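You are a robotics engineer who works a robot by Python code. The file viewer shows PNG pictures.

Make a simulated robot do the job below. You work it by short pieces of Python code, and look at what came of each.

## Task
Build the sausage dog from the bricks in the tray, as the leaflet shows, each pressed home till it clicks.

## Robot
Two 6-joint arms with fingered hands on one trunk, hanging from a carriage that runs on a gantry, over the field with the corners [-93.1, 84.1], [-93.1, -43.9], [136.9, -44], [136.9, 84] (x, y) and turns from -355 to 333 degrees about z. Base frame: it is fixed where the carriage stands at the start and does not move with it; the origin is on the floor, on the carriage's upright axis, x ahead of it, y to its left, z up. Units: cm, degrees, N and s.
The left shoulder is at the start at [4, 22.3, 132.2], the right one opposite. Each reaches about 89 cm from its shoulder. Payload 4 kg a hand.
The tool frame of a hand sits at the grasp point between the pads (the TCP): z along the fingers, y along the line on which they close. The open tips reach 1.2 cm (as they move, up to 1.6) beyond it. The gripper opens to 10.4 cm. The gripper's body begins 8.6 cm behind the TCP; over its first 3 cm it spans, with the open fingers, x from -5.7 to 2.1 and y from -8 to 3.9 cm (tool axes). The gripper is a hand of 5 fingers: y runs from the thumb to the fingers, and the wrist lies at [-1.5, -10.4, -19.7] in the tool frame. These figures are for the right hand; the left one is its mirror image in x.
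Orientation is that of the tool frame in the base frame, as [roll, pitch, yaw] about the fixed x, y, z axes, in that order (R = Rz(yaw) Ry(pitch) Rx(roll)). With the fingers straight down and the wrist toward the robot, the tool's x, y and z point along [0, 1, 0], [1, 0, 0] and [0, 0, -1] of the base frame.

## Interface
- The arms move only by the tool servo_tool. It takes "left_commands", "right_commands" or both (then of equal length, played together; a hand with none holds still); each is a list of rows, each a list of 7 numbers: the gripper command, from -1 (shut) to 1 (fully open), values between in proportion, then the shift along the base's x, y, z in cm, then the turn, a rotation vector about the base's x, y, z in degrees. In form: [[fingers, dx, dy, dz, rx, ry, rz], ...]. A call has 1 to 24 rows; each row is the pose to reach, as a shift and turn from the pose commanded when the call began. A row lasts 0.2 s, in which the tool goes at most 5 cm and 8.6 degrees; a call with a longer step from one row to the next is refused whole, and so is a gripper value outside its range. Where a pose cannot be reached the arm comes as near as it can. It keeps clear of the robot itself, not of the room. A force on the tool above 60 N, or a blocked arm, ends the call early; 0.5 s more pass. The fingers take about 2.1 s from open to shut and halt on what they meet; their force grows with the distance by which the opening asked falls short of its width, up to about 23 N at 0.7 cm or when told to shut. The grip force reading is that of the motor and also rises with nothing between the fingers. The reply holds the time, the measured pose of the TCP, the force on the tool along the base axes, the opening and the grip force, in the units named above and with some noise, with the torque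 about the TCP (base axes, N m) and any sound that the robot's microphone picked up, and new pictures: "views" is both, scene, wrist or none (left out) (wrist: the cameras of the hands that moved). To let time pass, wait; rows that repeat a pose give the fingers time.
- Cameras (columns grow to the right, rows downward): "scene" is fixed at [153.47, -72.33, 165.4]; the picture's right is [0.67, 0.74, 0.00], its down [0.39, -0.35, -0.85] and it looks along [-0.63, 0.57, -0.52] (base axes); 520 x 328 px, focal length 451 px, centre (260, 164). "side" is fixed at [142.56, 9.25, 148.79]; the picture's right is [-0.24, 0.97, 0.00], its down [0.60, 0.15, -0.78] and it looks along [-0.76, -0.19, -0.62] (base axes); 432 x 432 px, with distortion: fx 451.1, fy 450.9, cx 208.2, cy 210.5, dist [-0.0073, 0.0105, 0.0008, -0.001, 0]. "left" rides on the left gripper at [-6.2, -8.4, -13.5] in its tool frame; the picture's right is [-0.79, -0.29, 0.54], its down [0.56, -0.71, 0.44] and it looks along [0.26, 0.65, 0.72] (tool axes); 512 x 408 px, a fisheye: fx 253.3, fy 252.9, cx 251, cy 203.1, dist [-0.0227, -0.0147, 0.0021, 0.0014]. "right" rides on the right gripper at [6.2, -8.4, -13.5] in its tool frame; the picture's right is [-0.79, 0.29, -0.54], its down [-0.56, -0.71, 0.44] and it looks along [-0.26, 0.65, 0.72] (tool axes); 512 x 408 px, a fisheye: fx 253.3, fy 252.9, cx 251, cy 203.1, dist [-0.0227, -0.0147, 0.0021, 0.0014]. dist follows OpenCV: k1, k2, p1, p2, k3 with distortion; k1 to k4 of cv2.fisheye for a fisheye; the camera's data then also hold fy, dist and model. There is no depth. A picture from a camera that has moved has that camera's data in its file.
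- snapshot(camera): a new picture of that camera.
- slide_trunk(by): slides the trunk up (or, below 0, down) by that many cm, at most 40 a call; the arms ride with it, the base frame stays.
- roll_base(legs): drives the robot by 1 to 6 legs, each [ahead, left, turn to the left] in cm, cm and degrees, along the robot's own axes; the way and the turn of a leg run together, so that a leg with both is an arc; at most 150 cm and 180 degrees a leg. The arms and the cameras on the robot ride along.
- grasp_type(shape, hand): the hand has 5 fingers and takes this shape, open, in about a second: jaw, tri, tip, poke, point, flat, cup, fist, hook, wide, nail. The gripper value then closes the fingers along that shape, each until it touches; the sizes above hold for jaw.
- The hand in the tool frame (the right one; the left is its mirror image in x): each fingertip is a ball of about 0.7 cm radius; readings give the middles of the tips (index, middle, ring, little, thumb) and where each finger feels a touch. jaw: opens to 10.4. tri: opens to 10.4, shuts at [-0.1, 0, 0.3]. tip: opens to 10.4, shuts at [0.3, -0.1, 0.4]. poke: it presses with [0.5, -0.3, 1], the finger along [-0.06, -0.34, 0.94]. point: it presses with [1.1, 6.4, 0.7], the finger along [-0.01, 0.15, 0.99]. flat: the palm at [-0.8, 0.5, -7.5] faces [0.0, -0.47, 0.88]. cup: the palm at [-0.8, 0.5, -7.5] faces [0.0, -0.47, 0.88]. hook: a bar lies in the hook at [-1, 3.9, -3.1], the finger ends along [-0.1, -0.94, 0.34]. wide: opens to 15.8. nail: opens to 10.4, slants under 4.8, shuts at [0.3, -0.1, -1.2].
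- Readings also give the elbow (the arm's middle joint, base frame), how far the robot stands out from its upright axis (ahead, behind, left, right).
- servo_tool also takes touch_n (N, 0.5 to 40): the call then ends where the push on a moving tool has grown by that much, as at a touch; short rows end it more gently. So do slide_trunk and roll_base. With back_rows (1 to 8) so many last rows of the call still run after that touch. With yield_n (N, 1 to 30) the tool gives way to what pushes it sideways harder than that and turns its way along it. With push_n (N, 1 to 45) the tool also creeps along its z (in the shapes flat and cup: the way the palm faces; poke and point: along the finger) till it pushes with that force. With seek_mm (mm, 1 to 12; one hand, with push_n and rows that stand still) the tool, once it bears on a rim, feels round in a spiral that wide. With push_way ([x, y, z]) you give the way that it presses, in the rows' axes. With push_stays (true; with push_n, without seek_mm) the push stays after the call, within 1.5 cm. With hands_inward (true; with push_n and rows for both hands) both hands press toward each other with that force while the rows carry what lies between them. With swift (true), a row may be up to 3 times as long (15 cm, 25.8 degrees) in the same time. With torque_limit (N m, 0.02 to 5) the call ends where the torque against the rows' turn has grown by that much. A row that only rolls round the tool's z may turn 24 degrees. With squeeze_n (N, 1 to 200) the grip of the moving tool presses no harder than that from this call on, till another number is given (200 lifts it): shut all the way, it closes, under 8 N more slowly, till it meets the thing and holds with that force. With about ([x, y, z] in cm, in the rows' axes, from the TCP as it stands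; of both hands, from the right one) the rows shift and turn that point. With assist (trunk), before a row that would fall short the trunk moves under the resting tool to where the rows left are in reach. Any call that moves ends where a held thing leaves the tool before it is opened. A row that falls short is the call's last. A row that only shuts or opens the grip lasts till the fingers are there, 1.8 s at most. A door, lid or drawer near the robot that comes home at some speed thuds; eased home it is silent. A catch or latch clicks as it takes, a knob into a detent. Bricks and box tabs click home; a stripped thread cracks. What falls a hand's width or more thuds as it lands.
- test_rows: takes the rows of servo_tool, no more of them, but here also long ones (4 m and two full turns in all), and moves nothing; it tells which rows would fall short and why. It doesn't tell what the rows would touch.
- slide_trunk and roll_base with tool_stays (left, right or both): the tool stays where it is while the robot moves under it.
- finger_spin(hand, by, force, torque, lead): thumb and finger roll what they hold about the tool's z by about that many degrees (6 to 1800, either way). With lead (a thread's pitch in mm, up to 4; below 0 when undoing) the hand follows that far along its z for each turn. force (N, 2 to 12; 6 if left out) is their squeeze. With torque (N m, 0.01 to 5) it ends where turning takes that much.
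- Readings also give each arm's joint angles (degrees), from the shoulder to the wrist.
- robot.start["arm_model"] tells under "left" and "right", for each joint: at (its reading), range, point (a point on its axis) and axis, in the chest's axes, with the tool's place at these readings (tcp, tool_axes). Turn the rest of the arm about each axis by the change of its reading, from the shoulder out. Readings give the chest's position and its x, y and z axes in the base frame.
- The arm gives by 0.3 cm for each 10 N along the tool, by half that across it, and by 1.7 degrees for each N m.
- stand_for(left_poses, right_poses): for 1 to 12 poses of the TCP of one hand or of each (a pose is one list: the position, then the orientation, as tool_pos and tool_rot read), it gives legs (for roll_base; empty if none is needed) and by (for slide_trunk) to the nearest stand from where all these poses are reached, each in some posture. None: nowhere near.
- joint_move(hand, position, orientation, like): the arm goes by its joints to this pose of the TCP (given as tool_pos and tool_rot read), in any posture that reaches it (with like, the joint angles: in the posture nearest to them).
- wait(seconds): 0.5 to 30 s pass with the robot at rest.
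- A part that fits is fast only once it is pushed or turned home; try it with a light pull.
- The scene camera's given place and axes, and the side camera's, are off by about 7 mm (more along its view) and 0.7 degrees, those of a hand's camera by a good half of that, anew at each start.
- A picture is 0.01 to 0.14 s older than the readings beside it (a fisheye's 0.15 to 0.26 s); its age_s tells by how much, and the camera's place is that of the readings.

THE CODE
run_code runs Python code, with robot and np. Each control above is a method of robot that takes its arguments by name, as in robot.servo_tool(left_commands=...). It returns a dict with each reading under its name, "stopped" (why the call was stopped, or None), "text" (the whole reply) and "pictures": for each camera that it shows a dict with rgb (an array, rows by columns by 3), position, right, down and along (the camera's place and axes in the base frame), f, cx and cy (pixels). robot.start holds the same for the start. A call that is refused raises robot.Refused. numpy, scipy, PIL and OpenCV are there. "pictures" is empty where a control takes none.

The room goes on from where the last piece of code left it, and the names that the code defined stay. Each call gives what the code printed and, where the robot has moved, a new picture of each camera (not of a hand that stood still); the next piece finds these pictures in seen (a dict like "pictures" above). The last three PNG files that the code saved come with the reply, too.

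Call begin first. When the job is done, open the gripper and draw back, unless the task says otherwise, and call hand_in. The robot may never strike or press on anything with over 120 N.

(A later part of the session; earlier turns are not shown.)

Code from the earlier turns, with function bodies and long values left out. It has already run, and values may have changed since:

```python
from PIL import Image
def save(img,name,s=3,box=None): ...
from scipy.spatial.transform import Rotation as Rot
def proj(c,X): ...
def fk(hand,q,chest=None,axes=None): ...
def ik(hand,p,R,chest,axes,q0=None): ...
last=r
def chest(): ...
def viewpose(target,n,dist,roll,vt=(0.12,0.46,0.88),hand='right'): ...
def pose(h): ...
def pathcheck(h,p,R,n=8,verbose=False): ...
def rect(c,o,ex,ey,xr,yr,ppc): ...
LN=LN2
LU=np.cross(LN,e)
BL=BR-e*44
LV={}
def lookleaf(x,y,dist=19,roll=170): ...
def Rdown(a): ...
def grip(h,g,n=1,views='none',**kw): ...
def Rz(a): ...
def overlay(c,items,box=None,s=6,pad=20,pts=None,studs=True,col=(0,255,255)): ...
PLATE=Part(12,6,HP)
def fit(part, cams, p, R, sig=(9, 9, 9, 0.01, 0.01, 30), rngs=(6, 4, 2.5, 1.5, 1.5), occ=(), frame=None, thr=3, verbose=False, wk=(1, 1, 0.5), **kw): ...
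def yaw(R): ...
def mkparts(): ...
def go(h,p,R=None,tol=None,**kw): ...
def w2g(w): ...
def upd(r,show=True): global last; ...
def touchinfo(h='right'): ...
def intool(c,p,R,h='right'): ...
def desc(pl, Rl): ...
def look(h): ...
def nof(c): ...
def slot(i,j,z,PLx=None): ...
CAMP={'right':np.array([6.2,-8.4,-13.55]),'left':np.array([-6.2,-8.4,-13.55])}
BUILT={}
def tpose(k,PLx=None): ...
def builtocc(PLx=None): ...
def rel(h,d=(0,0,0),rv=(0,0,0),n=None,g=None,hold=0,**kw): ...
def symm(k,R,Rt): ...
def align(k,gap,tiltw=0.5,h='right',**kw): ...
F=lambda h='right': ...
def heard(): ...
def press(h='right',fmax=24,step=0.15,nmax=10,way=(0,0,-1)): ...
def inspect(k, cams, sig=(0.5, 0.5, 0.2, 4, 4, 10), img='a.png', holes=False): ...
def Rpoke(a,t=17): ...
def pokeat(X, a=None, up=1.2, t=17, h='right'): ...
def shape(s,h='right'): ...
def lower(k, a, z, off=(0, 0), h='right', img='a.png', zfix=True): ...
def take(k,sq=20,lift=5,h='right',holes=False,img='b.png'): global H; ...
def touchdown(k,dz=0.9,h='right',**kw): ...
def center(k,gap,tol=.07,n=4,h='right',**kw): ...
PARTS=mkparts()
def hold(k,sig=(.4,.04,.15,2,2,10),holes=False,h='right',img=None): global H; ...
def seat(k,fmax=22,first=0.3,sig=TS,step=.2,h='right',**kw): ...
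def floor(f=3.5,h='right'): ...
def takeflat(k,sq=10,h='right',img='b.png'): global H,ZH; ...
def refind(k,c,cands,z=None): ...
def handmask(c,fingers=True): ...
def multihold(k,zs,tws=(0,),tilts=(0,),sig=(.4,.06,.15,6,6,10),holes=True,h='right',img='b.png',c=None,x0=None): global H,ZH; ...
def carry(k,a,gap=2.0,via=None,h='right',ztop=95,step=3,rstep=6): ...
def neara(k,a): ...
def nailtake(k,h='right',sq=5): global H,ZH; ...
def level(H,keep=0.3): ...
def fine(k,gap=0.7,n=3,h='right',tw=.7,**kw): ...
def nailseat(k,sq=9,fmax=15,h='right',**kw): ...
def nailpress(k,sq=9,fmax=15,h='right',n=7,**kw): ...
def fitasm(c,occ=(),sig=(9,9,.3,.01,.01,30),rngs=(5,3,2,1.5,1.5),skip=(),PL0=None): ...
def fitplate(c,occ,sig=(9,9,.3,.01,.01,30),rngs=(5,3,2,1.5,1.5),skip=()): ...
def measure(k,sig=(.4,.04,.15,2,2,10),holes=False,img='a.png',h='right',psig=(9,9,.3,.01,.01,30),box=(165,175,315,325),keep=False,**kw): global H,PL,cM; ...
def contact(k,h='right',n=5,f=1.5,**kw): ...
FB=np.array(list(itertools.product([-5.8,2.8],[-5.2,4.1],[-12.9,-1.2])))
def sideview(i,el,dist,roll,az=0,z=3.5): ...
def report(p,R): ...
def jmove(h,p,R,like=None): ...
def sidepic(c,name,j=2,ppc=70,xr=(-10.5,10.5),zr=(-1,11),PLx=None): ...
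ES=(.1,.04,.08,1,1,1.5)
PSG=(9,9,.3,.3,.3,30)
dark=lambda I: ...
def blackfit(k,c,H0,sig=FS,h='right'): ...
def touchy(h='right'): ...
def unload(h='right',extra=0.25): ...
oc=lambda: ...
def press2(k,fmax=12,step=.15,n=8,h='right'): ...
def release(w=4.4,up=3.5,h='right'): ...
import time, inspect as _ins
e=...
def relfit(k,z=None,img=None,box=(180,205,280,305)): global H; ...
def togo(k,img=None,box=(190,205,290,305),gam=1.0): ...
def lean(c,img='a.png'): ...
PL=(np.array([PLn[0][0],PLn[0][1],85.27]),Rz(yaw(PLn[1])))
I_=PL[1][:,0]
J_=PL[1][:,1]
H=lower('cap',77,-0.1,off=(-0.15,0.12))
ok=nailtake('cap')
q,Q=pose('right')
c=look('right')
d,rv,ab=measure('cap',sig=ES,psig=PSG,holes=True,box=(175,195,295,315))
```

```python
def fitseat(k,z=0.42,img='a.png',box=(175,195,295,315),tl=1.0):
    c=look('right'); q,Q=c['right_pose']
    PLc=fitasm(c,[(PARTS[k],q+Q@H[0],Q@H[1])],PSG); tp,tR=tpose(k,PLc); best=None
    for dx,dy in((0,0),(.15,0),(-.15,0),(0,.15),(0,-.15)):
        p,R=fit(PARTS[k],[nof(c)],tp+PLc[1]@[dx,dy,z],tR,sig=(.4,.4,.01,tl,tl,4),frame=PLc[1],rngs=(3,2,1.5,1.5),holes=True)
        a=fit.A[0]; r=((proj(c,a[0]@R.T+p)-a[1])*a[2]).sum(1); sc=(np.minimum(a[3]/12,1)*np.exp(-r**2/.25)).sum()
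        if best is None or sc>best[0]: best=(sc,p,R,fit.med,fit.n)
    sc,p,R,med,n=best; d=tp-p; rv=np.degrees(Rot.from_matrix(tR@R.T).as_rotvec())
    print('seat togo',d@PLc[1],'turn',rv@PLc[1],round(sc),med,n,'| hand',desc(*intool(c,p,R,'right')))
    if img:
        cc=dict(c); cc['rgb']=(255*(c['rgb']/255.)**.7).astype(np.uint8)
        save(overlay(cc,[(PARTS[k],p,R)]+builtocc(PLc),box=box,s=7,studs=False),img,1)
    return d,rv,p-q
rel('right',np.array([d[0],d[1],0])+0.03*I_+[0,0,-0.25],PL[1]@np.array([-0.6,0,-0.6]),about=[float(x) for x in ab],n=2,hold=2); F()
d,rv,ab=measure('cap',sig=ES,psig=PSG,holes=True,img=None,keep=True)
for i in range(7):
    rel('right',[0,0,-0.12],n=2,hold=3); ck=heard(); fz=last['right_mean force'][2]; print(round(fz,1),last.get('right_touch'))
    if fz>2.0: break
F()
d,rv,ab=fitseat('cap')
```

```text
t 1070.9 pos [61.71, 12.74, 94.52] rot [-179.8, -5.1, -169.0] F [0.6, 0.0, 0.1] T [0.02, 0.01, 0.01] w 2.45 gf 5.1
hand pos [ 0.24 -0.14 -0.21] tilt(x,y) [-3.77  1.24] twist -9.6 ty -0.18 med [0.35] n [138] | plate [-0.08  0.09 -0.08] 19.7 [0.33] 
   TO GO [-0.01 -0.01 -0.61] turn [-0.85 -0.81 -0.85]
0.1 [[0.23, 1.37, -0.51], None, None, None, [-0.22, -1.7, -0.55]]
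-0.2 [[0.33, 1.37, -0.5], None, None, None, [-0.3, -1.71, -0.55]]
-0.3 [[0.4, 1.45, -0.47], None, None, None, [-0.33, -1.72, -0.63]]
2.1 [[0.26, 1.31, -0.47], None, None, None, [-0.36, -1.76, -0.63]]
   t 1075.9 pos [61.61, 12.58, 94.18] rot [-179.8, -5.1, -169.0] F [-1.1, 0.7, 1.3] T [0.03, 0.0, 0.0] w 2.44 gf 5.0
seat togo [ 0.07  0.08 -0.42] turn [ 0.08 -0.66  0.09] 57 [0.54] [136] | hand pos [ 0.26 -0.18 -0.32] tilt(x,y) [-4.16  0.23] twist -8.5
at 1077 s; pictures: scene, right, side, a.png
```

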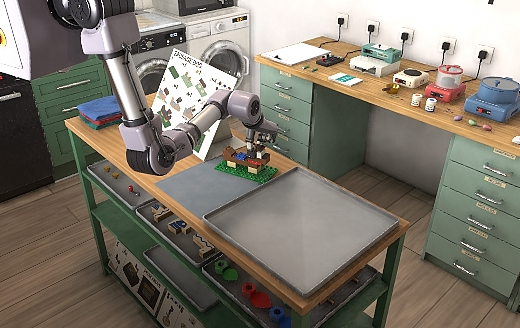

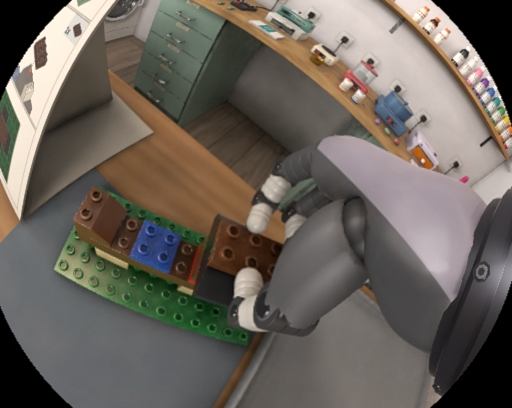

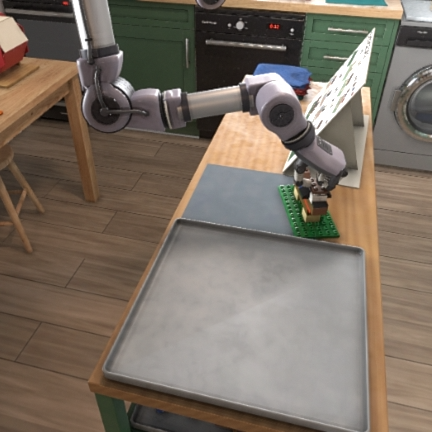

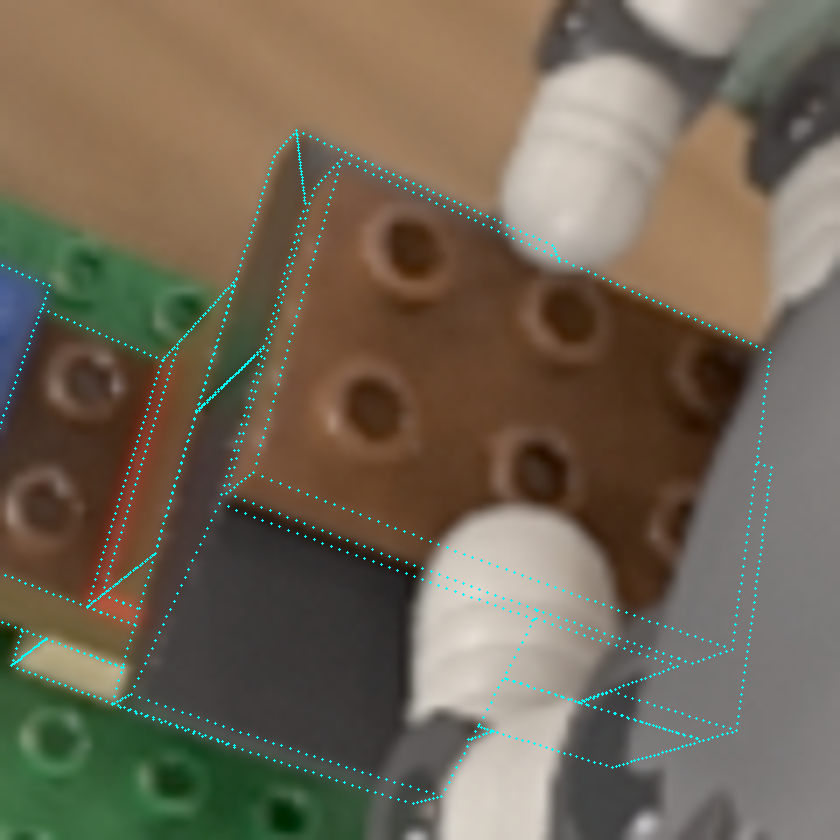

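```python
rel('right',0.03*I_+0.03*J_,n=1,hold=2); F()
grip('right',-1,2,squeeze_n=9); F(); print(last.get('right_touch'))
ck=False
for i in range(5):
    f=np.array(last.get('right_mean force',[0,0,0])); lat=np.clip(f[:2]*0.02,-.04,.04)*(np.abs(f[:2])>.7)
    rel('right',[lat[0],lat[1],-0.13],n=2,hold=3); ck=heard(); fz=last['right_mean force'][2]
    d,rv,ab=togo('cap')
    if ck or fz>10 or last.get('stopped'): break
print('click',ck)
d,rv,ab=fitseat('cap',z=0.25,tl=3)
```

```text
t 1077.2 pos [61.76, 12.62, 94.14] rot [-179.7, -4.9, -169.1] F [-0.3, 0.1, 1.5] T [-0.03, -0.01, 0.01] w 2.51 gf 4.8
   t 1077.9 pos [61.75, 12.64, 94.15] rot [-179.7, -4.9, -169.1] F [-0.2, -0.1, 1.1] T [-0.02, -0.01, 0.04] w 2.52 gf 9.1
[[0.34, 1.42, -0.61], None, None, None, [-0.28, -1.73, -0.6]]
togo [-0.    0.03 -0.23] turn [-1.77 -0.79 -1.12] [0.33] F [-0.2 -0.3  2.8] [[0.27, 1.44, -0.6], None, None, None, [-0.3, -1.74, -0.6]]
togo [ 0.    0.03 -0.22] turn [-1.82 -0.77 -1.12] [0.32] F [0.8 0.2 4.1] [[0.3, 1.4, -0.6], None, None, None, [-0.25, -1.64, -0.58]]
togo [-0.03 -0.01 -0.13] turn [-1.81 -0.87 -1.07] [0.35] F [ 0.1 -2.1  6.8] [[0.32, 1.46, -0.61], None, None, None, [-0.26, -1.78, -0.58]]
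togo [-0.03  0.02 -0.11] turn [-1.96 -0.78 -1.08] [0.34] F [-0.4 -1.   8.1] [[0.41, 1.39, -0.7], None, None, None, [-0.21, -1.73, -0.61]]
togo [-0.03  0.02 -0.09] turn [-1.83 -0.48 -1.05] [0.33] F [-0.1 -1.9 10.3] [[0.47, 1.39, -0.71], None, None, None, [-0.18, -1.7, -0.72]]
click False
seat togo [-0.    0.02 -0.25] turn [-0.78 -2.15 -0.25] 74 [0.23] [133] | hand pos [ 0.26 -0.18 -0.39] tilt(x,y) [-2.22  0.75] twist -8.8
at 1087 s; pictures: scene, side, a.png
```

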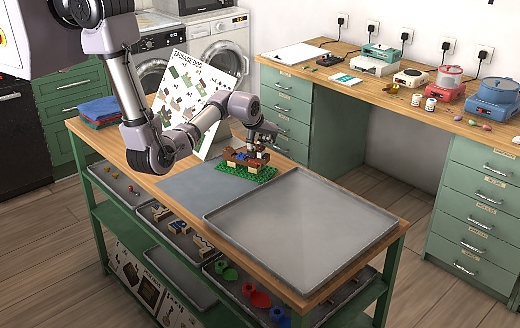

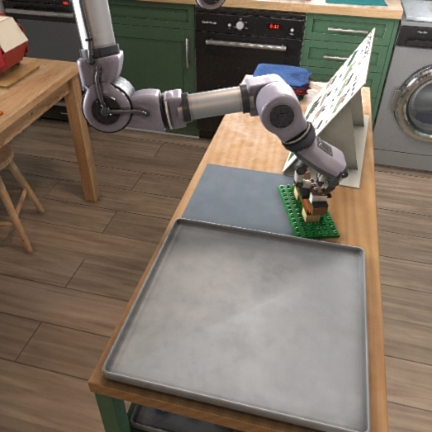

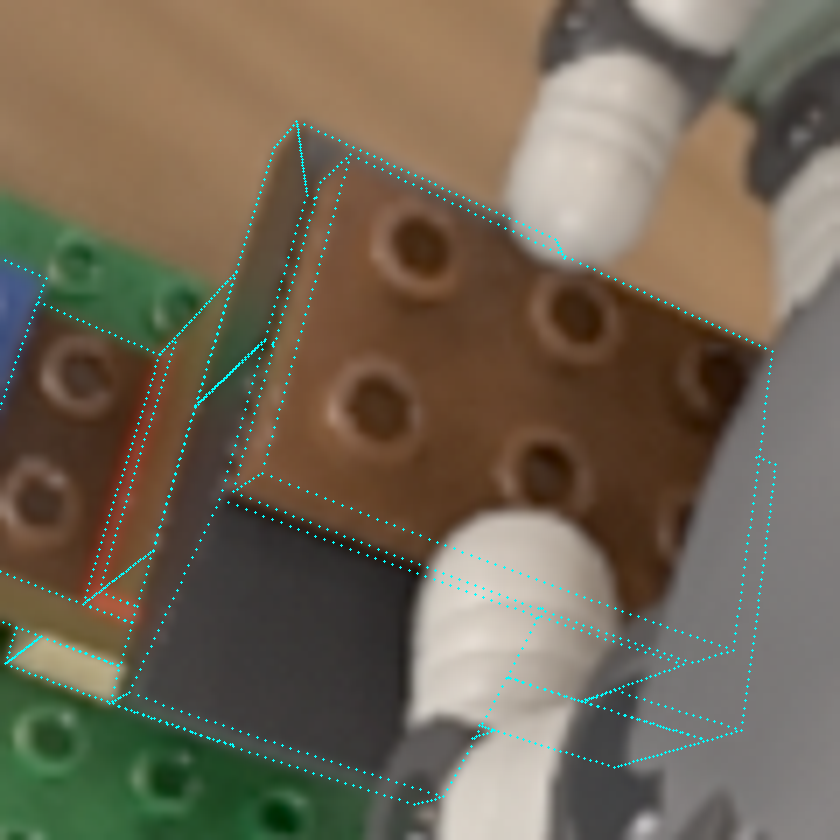

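```python
ck=False
for i in range(5):
    f=np.array(last.get('right_mean force',[0,0,0])); lat=np.clip(f[:2]*0.02,-.04,.04)*(np.abs(f[:2])>.7)
    rel('right',[lat[0],lat[1],-0.13],n=2,hold=3); ck=heard(); fz=last['right_mean force'][2]
    d,rv,ab=togo('cap'); ck=ck or heard()
    if ck or fz>16 or last.get('stopped'): break
print('click',ck); F()
d,rv,ab=fitseat('cap',z=0.0 if ck else .2,tl=3)
```

```text
togo [-0.03  0.03 -0.06] turn [-1.88 -0.47 -1.06] [0.34] F [ 1.2 -1.  12. ] [[0.42, 1.38, -0.7], None, None, None, [-0.21, -1.67, -0.67]]
togo [-0.03  0.03 -0.01] turn [-1.96 -0.41 -1.06] [0.31] F [ 0.8 -2.4 13.9] [[0.45, 1.45, -0.71], None, None, None, [-0.24, -1.68, -0.67]]
togo [-0.03  0.03  0.19] turn [-1.88 -0.51 -1.09] [0.33] F [-0.1 -2.7 12.6] [[0.54, 1.42, -0.68], None, None, None, [-0.09, -1.71, -0.71]]
  >> 1093.2 heard: click
togo [-0.03  0.04  0.25] turn [-1.99 -0.48 -1.08] [0.33] F [ 0.2 -0.8 13.7] [[0.54, 1.4, -0.62], None, None, None, [-0.04, -1.64, -0.78]]
click True
   t 1093.8 pos [61.77, 12.69, 93.75] rot [-179.9, -4.9, -169.0] F [0.9, -1.2, 13.3] T [-0.06, 0.04, 0.02] w 2.68 gf 9.0
seat togo [-0.01  0.03  0.  ] turn [0.86 0.3  0.76] 67 [0.35] [129] | hand pos [ 0.27 -0.18 -0.47] tilt(x,y) [-4.9  -0.62] twist -7.8
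at 1094 s; pictures: scene, right, side, a.png
```

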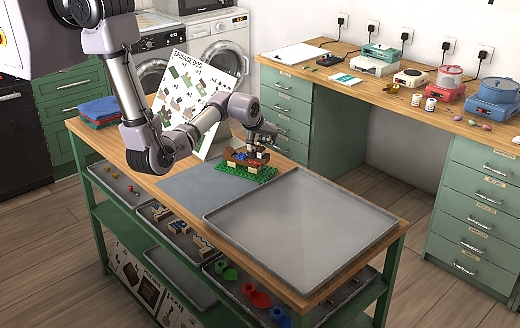

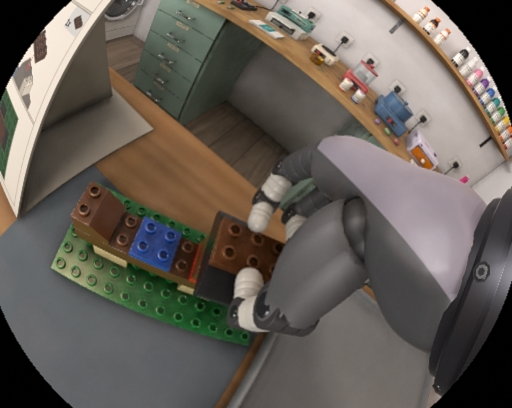

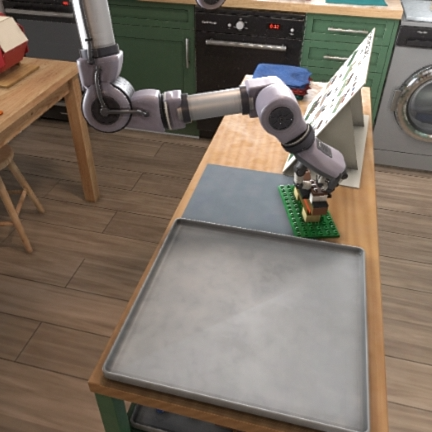

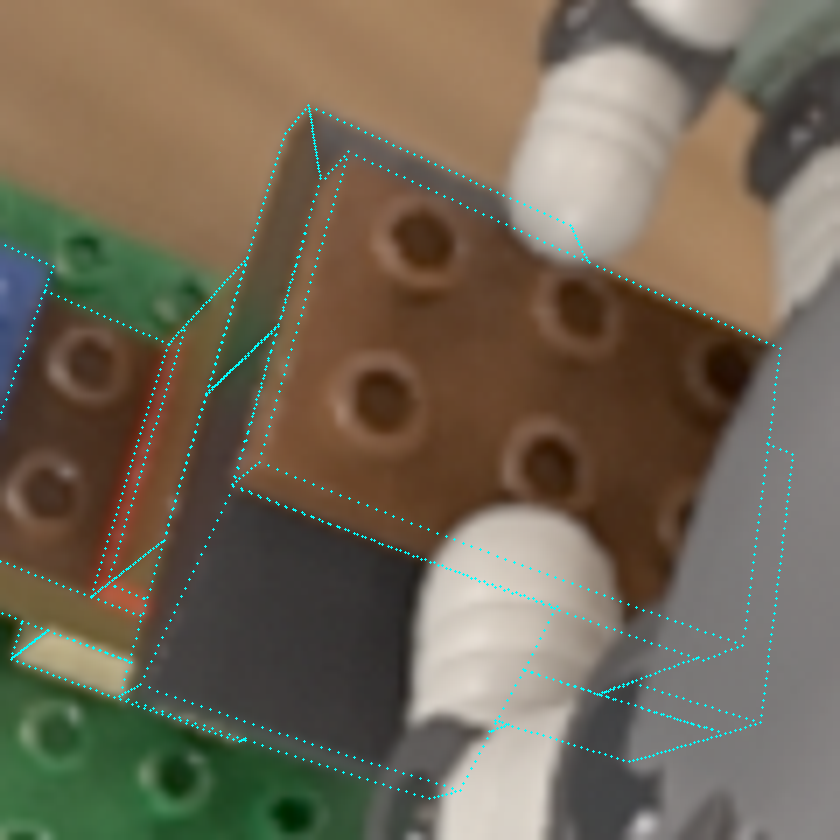

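```python
rel('right',[0,-0.02,-0.1],n=2,hold=3); heard(); F()
for i in range(8):
    fz=last.get('right_mean force',last['right_ft_force'])[2]
    if fz<2.5: break
    rel('right',(0,0,0.13 if fz<6 else 0.25),n=2,hold=2); heard()
F(); grip('right',w2g(4.3),2); F(); touchinfo(); heard()
rel('right',(0,0,5),n=8); heard(); F()
BUILT['cap']=1
go('right',np.array([66.,14.5,101.]),Rdown(100),step=1.5)
c=look('right'); PLn=fitplate(c,(),sig=PSG)
save(overlay(c,[(PLATE,*PLn)]+builtocc(PLn),box=(10,140,230,360),s=4,studs=False),'a.png',1)
```

```text
t 1095.5 pos [61.78, 12.69, 93.71] rot [-179.9, -4.8, -169.0] F [-0.6, -1.1, 15.9] T [-0.04, 0.05, 0.0] w 2.73 gf 9.0
   t 1099.1 pos [61.7, 12.57, 93.84] rot [-179.6, -4.8, -169.3] F [1.0, 1.3, 1.8] T [0.02, 0.04, -0.07] w 2.57 gf 9.5
   t 1100.7 pos [61.61, 12.43, 93.68] rot [-179.5, -4.8, -169.2] F [-1.2, 0.5, 0.1] T [0.03, -0.05, 0.02] w 4.21 gf 0.1
  tips [[0.74, 2.79, -1.1], [-0.98, -0.41, -4.76], [-2.58, -0.66, -5.55], [-4.16, -0.92, -6.2], [-0.05, -3.05, -1.26]] touch None
   t 1102.7 pos [61.65, 12.23, 98.5] rot [-179.5, -4.8, -169.2] F [0.3, 0.3, 0.0] T [0.0, 0.0, 0.01] w 4.22 gf 0.1
plate [57.68 10.88 85.31] 20.36 [0.28] [1186] moved [-0.01 -0.2   0.04]
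at 1105 s; pictures: scene, right, side, a.png
```

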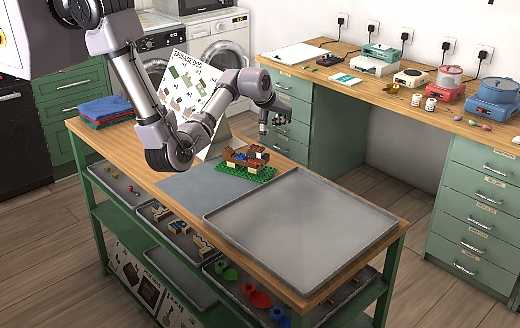

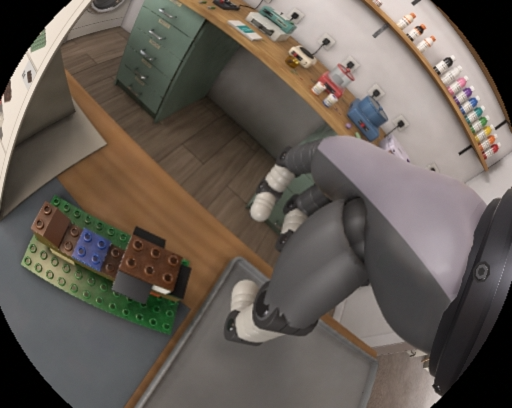

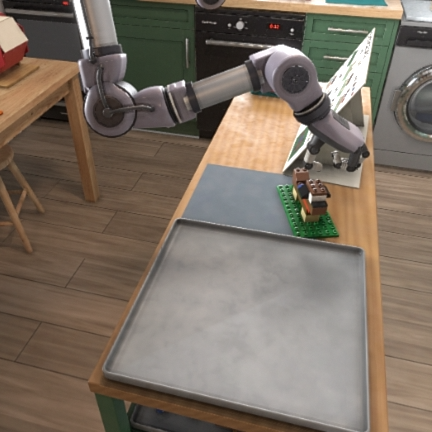

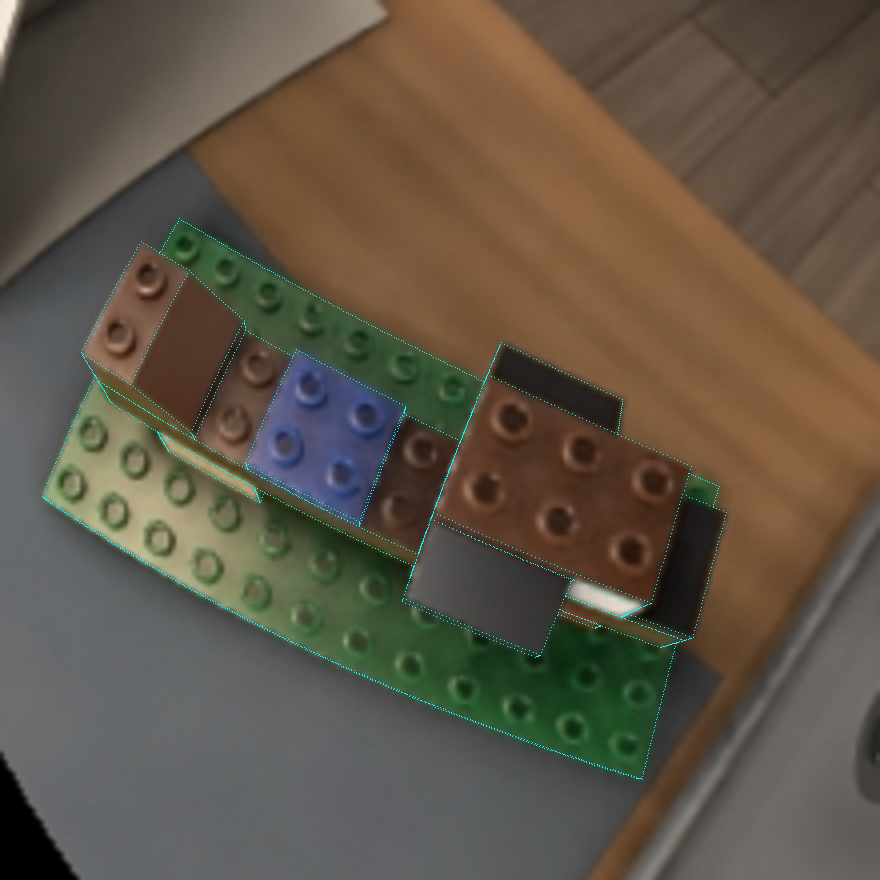

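```python
PL=(np.array([PLn[0][0],PLn[0][1],85.27]),Rz(yaw(PLn[1]))); I_=PL[1][:,0]; J_=PL[1][:,1]
print(FB.min(0),FB.max(0),len(FB)); print(chest()[0])
for (i,el,dist,roll,az,z) in [(7,12,22,150,0,5),(8,12,20,150,10,5),(8,15,20,165,20,5),(8,20,20,135,20,5),(8,15,20,180,20,5),(8,20,19,150,40,5),(8,25,19,180,40,5),(8,25,19,200,40,5)]:
    print((i,el,dist,roll,az,z)); pS,RS=sideview(i,el,dist,roll,az,z); report(pS,RS)
```

```text
[ -5.8  -5.2 -12.9] [ 2.8  4.1 -1.2] 8
[ 44.   -41.79 145.99]
(7, 12, 22, 150, 0, 5)
[68.05  7.77 99.73] [ 117.9    32.53 -168.54] err 0.00 mg 35 [-27.47  12.81   0.    95.94  13.49  29.34 -34.04] fist z 9.6 j max -5.0 cam [66.66 -8.74 95.48] arm z [115. 108. 101. 101.]
(8, 12, 20, 150, 10, 5)
[ 68.21  11.3  100.07] [ 116.7    38.96 -157.86] err 0.00 mg 42 [-20.71  19.48   0.    83.82  -5.07  37.59 -16.54] fist z 9.8 j max -2.4 cam [70.55 -4.89 95.07] arm z [115. 108. 101. 101.]
(8, 15, 20, 165, 20, 5)
[69.01 13.56 99.22] [ 121.81   30.42 -147.12] err 0.00 mg 47 [-15.12  24.54   0.    74.48 -15.1   42.56   5.72] fist z 9.3 j max 0.3 cam [73.17 -2.73 96.09] arm z [115. 108. 101. 102.]
(8, 20, 20, 135, 20, 5)
[ 64.87  12.19 102.02] [ 127.8    56.77 -134.44] err 0.00 mg 47 [-18.21  25.74   0.    83.49 -30.95  39.27  -6.16] fist z 12.6 j max 0.1 cam [72.83 -2.33 97.75] arm z [116. 109. 105. 105.]
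(8, 15, 20, 180, 20, 5)
[70.54 14.14 97.15] [ 124.25   16.11 -150.05] err 0.00 mg 47 [-13.46  24.11   0.    70.65 -11.3   40.71  16.52] fist z 7.6 j max 0.6 cam [73.17 -2.73 96.09] arm z [115. 107. 100. 100.]
(8, 20, 19, 150, 40, 5)
[ 63.72  14.07 101.68] [ 127.81   56.83 -114.41] err 0.00 mg 10 [  -5.53   41.31    0.     80.61  140.23  -56.47 -161.61] fist z 12.2 j max 2.2 cam [76.18  3.16 97.41] arm z [120. 116. 105. 105.]
(8, 25, 19, 180, 40, 5)
[66.49 17.93 98.68] [ 133.7    25.87 -123.51] err 0.00 mg 30 [  -0.84   39.98    0.     75.32  133.95  -47.28 -126.83] fist z 9.6 j max 7.2 cam [75.63  3.47 98.94] arm z [120. 115. 105. 104.]
(8, 25, 19, 200, 40, 5)
[68.44 18.69 95.85] [ 136.25    7.92 -131.28] err 0.00 mg 31 [   1.39   38.58    0.     69.17  132.1   -44.4  -109.83] fist z 7.5 j max 7.9 cam [75.63  3.47 98.94] arm z [119. 114. 103. 102.]
at 1105 s; pictures: none, as the robot has not moved
```

```python
pS,RS=sideview(7,12,22,150,0,5)
go('right',np.array([69.,14,107.]),Rdown(100),step=2)
shape('fist')
p1=np.array([69.5,8,108.])
print(pathcheck('right',p1,RS,n=12,verbose=True))
```

```text
[ -4.76  28.73   0.   119.53  15.87 -71.67  17.38] 0.0
   [ -9.13  28.43   0.   121.45  11.5  -64.85  16.91] 0.0
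   [-13.36  27.91   0.   122.6    6.74 -57.5   16.67] 0.0
   [-17.37  27.23   0.   122.92   1.49 -49.6   16.95] 0.0
   [-21.08  26.5    0.   122.32  -4.57 -41.17  18.27] 0.0
   [-24.43  25.95   0.   120.62 -12.47 -32.21  21.92] 0.0
   [-27.42  26.4    0.   117.08 -26.11 -22.66  32.68] 0.0
   [-30.62  33.79   0.   109.77 -64.56 -16.    75.48] 0.0
   [-32.63  40.19   0.   106.57 -92.75 -19.34 106.74] 0.0
   [ -33.65   42.3     0.    104.71 -108.38  -24.    121.19] 0.0
   [ -34.09   42.77    0.    102.78 -119.8   -29.04  129.94] 0.0
   [ -34.05   42.45    0.    100.55 -128.99  -34.37  135.8 ] 0.0
(np.float64(1.5159719643699997e-10), np.float64(21.08271292390519), array([ -34.05,   42.45,    0.  ,  100.55, -128.99,  -34.37,  135.8 ]))
at 1108 s; pictures: scene, right, side
```

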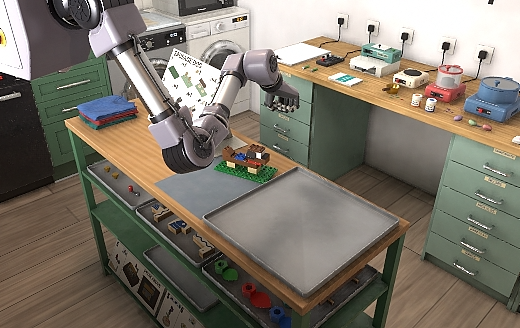

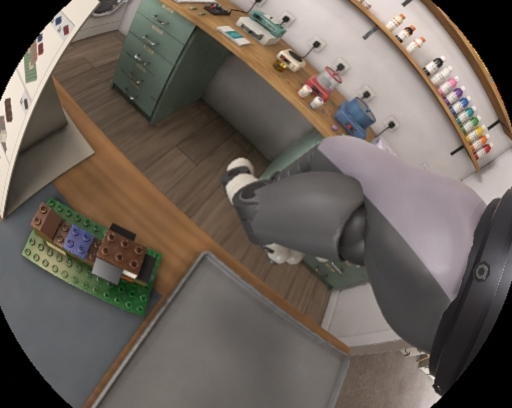

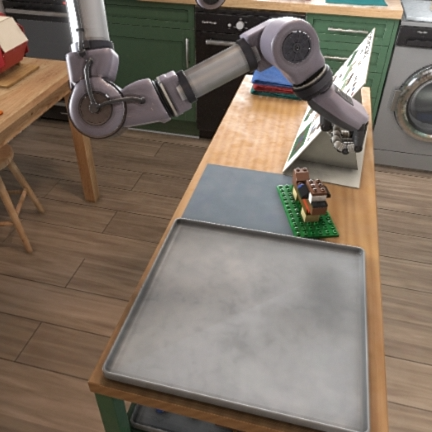

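```python
p1=np.array([70.,8,109.])
q1,err,mg=ik('right',p1,RS,*chest(),q0=np.array([-27.47,12.81,0,95.94,13.49,29.34,-34.04])); print(q1,err,mg)
q0=np.array(last['right_joint angles'])
for s in np.linspace(0,1,6):
    pp,RR,pts=fk('right',q0+(q1-q0)*s,*chest()); print(pp,pp+RR@CAMP['right'])
assert err<.05
jmove('right',p1,RS,like=q1); F(); print(last['right_joint angles'])
print(pathcheck('right',pS,RS))
go('right',pS,RS,step=2); F()
c=look('right'); cS1=c
PLs=fitplate(c,(),sig=PSG)
sidepic(c,'a.png',j=2,ppc=60,xr=(-10.5,10.5),zr=(-1,11.5),PLx=PLs)
save(overlay(c,[(PLATE,*PLs)]+builtocc(PLs),s=1000,pad=25,studs=False),'b.png',1)
```

```text
[-38.    35.11   0.   123.27  74.31  24.55 -79.57] 2.2293371529346002e-14 20.72596944889095
[ 68.96  14.23 107.05] [ 64.32   4.86 120.59]
[ 64.79  13.59 105.35] [ 64.86   0.76 116.66]
[ 61.84  12.46 105.45] [ 65.5   -2.5  112.89]
[ 61.32  11.3  106.84] [ 65.96  -4.93 109.58]
[ 64.03  10.07 108.41] [ 66.72  -6.75 106.94]
[ 70.   8. 109.] [ 68.61  -8.51 104.75]
   t 1111.5 pos [69.89, 7.96, 108.99] rot [118.1, 32.4, -168.5] F [-0.4, -0.4, -0.3] T [-0.01, 0.0, 0.0] w 0.02 gf 0.0
[-38.0, 35.0, 0.0, 123.4, 75.0, 24.5, -80.1]
(np.float64(3.033368048977836e-11), np.float64(23.110735779711902), array([-27.51,  12.8 ,   0.  ,  95.97,  13.49,  29.35, -34.05]))
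   t 1113.5 pos [68.3, 7.54, 99.76] rot [117.7, 32.8, -169.0] F [-0.8, 0.4, 1.1] T [-0.02, 0.02, -0.04] w 0.02 gf 0.0
plate [57.77 10.83 85.12] 20.48 [0.25] [1266] moved [ 0.09 -0.05 -0.15]
at 1114 s; pictures: scene, right, side, a.png, b.png
```

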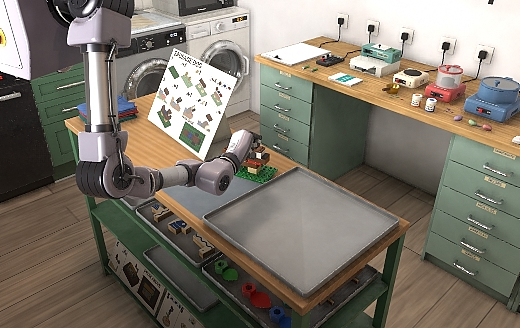

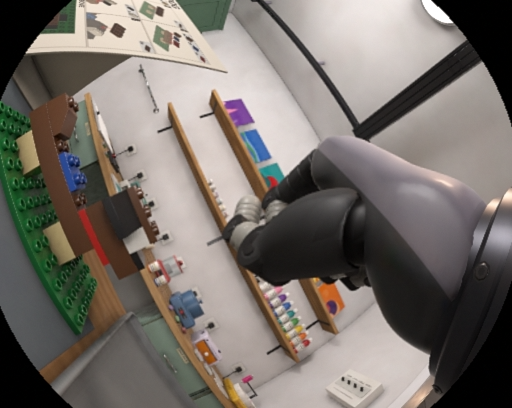

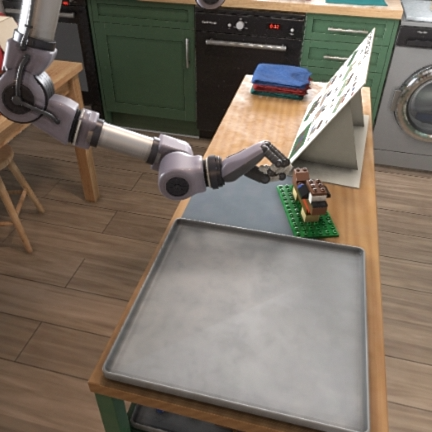

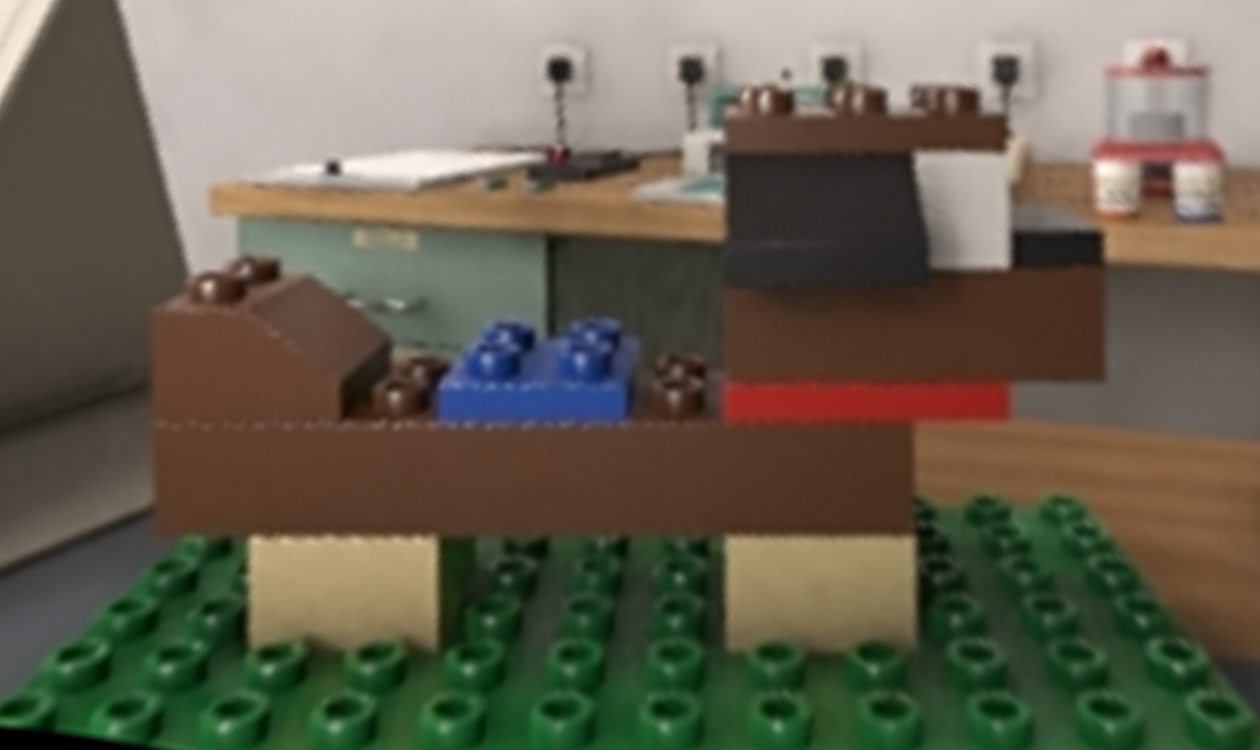

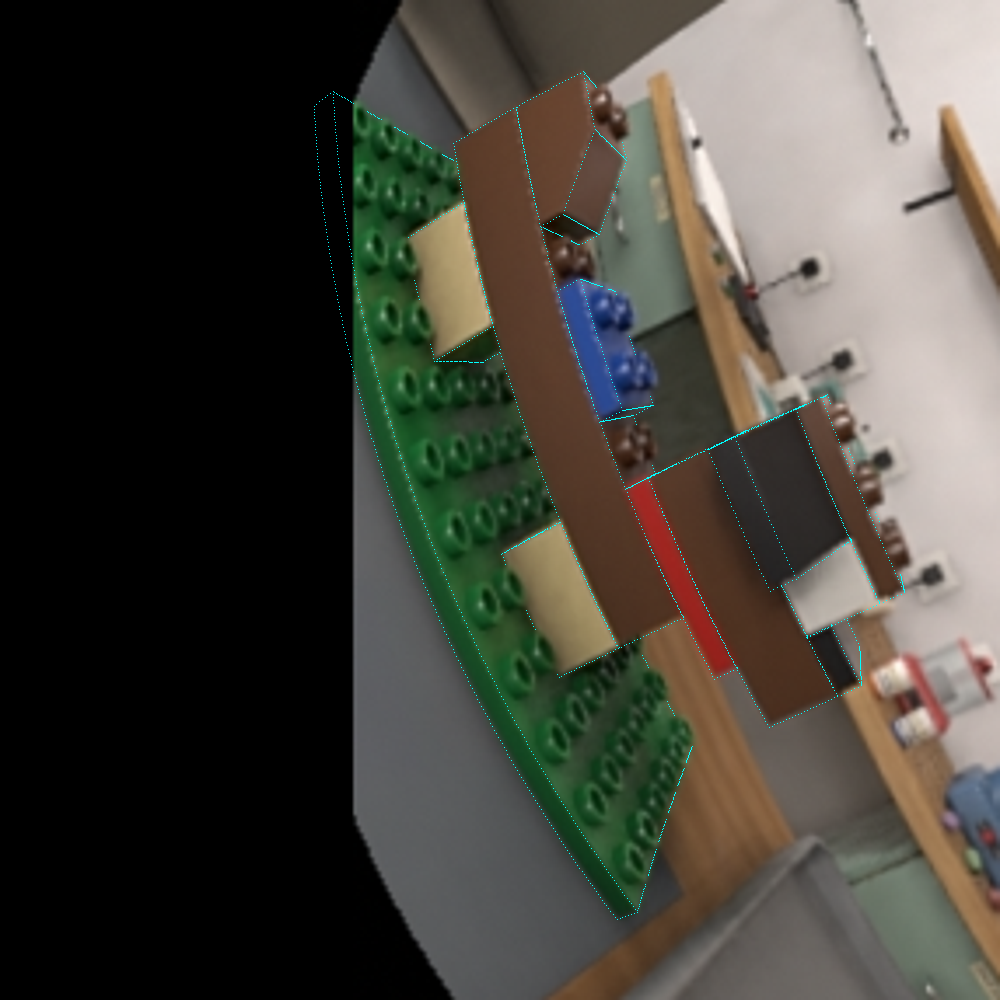

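```python
go('right',np.array([70.,8,109.]),RS,step=2); F()
import os,glob
print(os.getcwd(),[(f,os.path.getsize(f)) for f in glob.glob('*')])
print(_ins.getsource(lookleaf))
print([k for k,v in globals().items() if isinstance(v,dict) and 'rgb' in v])
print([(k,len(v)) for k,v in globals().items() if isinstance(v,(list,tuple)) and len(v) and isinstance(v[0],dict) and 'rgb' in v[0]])
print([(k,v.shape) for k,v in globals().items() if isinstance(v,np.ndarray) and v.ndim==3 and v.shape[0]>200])
```

```text
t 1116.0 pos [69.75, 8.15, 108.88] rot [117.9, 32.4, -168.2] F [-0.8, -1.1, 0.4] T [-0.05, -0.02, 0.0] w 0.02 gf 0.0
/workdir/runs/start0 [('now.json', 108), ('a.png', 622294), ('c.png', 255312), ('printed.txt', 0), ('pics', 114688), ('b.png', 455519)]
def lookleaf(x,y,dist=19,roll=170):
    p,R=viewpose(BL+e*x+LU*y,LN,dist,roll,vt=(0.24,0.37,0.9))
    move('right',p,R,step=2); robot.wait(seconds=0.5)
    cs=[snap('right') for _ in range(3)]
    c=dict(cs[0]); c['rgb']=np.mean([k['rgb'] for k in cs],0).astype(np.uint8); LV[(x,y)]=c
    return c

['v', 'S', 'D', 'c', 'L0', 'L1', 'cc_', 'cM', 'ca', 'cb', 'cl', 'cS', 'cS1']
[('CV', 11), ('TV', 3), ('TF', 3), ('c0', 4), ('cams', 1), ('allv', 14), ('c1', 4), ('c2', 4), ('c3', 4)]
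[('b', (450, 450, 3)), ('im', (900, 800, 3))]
at 1116 s; pictures: scene, right, side
```

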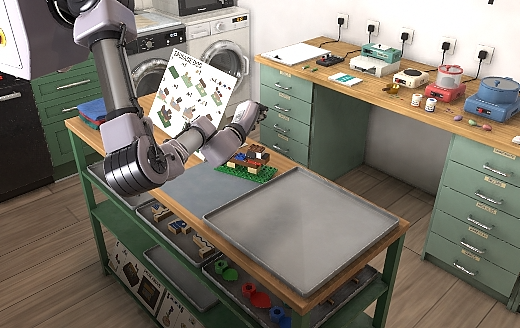

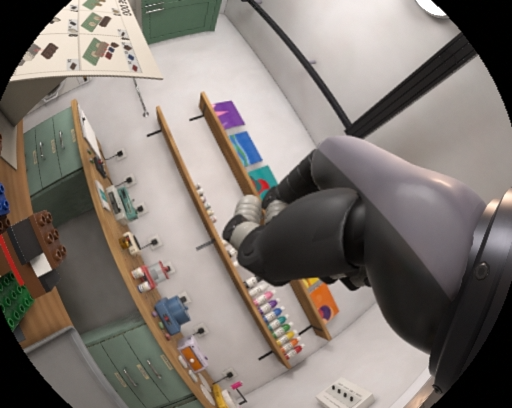

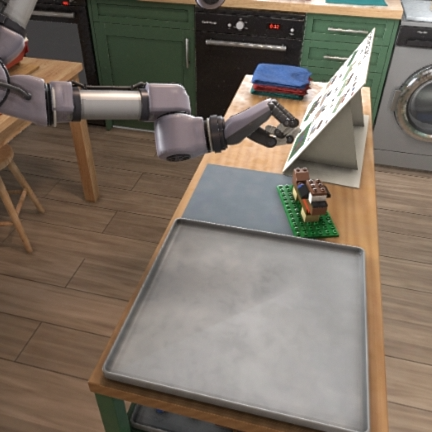

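```python
print(list(LV.keys()),BL,e,LU,LN)
ee=np.array(e,float)
xs=[k[0] for k in LV]; ys=[k[1] for k in LV]
ppc=40; xr=(-1,max(xs)+9); yr=(-1,max(ys)+11)
acc=0; ws=0
gx=np.arange(xr[0],xr[1],1/ppc); gy=np.arange(yr[1],yr[0],-1/ppc)
best=None
for (x,y),cc in LV.items():
    im=rect(cc,BL,ee,LU,xr,yr,ppc).astype(float)
    dd=(gx[None,:]-x)**2+(gy[:,None]-y)**2
    if best is None: best=dd; out=im
    else:
        m=dd<best; out[m]=im[m]; best=np.minimum(best,dd)
Image.fromarray(out.clip(0,255).astype(np.uint8)).save('a.png'); print(out.shape)
```

```text
[(37, 21), (24, 23), (29, 8), (11, 7), (9, 15)] [ 0.17  7.35 85.23] [ 1.   -0.08  0.  ] [0.04 0.5  0.87] [-0.07 -0.86  0.5 ]
(1400, 1880, 3)
at 1116 s; pictures: a.png
```

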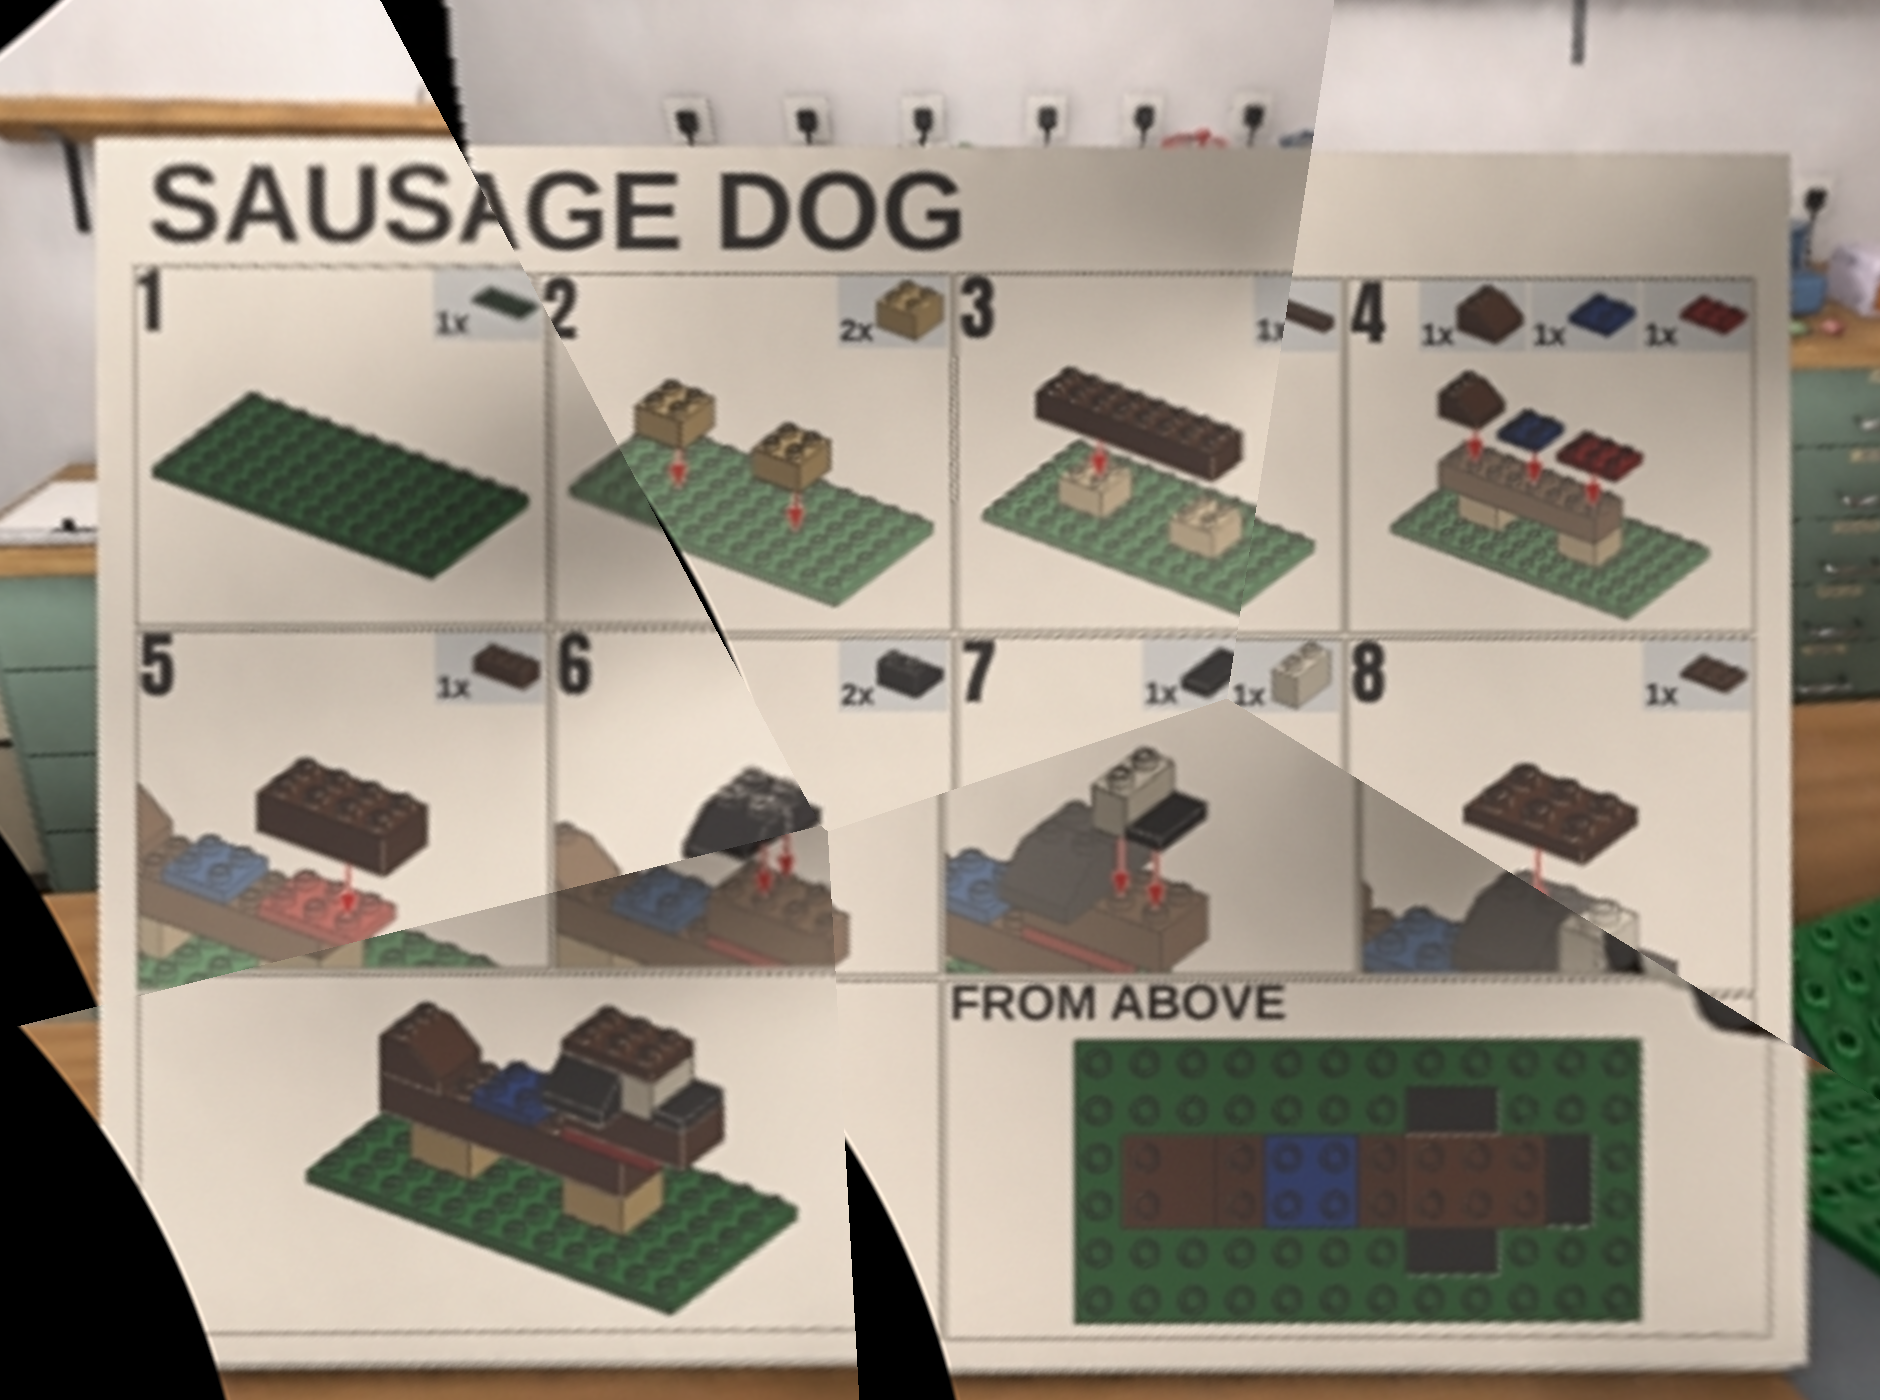

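```python
def frontview(el,dist,roll,az):
    n=PL[1]@Rz(az)@np.array([0,-np.cos(np.radians(el)),np.sin(np.radians(el))])
    return viewpose(slot(9.5,3,6),n,dist,roll,vt=(0.24,0.37,0.9))
qn=np.array(last['right_joint angles'])
for a in [(15,22,150,75),(15,22,180,75),(15,22,150,90),(15,22,180,90),(20,22,210,90),(20,22,120,90),(20,22,180,100),(20,22,150,100)]:
    p,R=frontview(*a); q,err,mg=ik('right',p,R,*chest(),q0=qn); B=(FB@R.T+p-PL[0])@PL[1]
    _,_,pts=fk('right',q,*chest())
    print(a,p,'err %.2f mg %d'%(err,mg),q.round(),'fist z %.1f i min %.1f'%(B[:,2].min(),B[:,0].min()),'cam',p+R@CAMP['right'],pts[3:,2].round())
```

```text
(15, 22, 150, 75) [ 68.69   9.79 103.2 ] err 12.68 mg 0 [-66. 108.   0.  93.  13.  61. -69.] fist z 14.5 i min 8.3 cam [84.05 14.81 97.6 ] [147. 139. 122. 119.]
(15, 22, 180, 75) [ 68.07  14.97 103.69] err 13.68 mg 0 [-66. 112.   0.  95.  30.  61. -44.] fist z 14.2 i min 9.0 cam [84.05 14.81 97.6 ] [149. 140. 123. 121.]
(15, 22, 150, 90) [ 70.82   8.63 101.39] err 14.86 mg 0 [-66. 111.   0.  86.  -4.  65. -88.] fist z 10.3 i min 11.6 cam [82.82 20.21 97.6 ] [148. 140. 123. 120.]
(15, 22, 180, 90) [ 68.62  12.83 103.63] err 15.18 mg 0 [-66. 116.   0.  88.  11.  68. -60.] fist z 15.4 i min 10.3 cam [82.82 20.21 97.6 ] [149. 141. 124. 122.]
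(20, 22, 210, 90) [ 65.8   17.95 103.54] err 15.26 mg 0 [-66. 122.   0.  91.  29.  62. -32.] fist z 14.0 i min 8.5 cam [82.28 20.01 99.43] [151. 142. 125. 123.]
(20, 22, 120, 90) [72.18  6.25 98.29] err 14.12 mg 0 [ -66.  110.    0.   87.  -14.   55. -110.] fist z 6.8 i min 12.6 cam [82.28 20.01 99.43] [148. 140. 123. 119.]
(20, 22, 180, 100) [ 68.94  11.54 103.4 ] err 14.90 mg 0 [-66. 120.   0.  84.  -1.  70. -73.] fist z 14.7 i min 10.9 cam [80.74 23.27 99.43] [150. 142. 126. 123.]
(20, 22, 150, 100) [ 71.97   8.61 100.28] err 15.10 mg 0 [ -66.  116.    0.   83.  -13.   63. -101.] fist z 9.3 i min 13.4 cam [80.74 23.27 99.43] [149. 142. 125. 121.]
at 1116 s; pictures: none, as the robot has not moved
```

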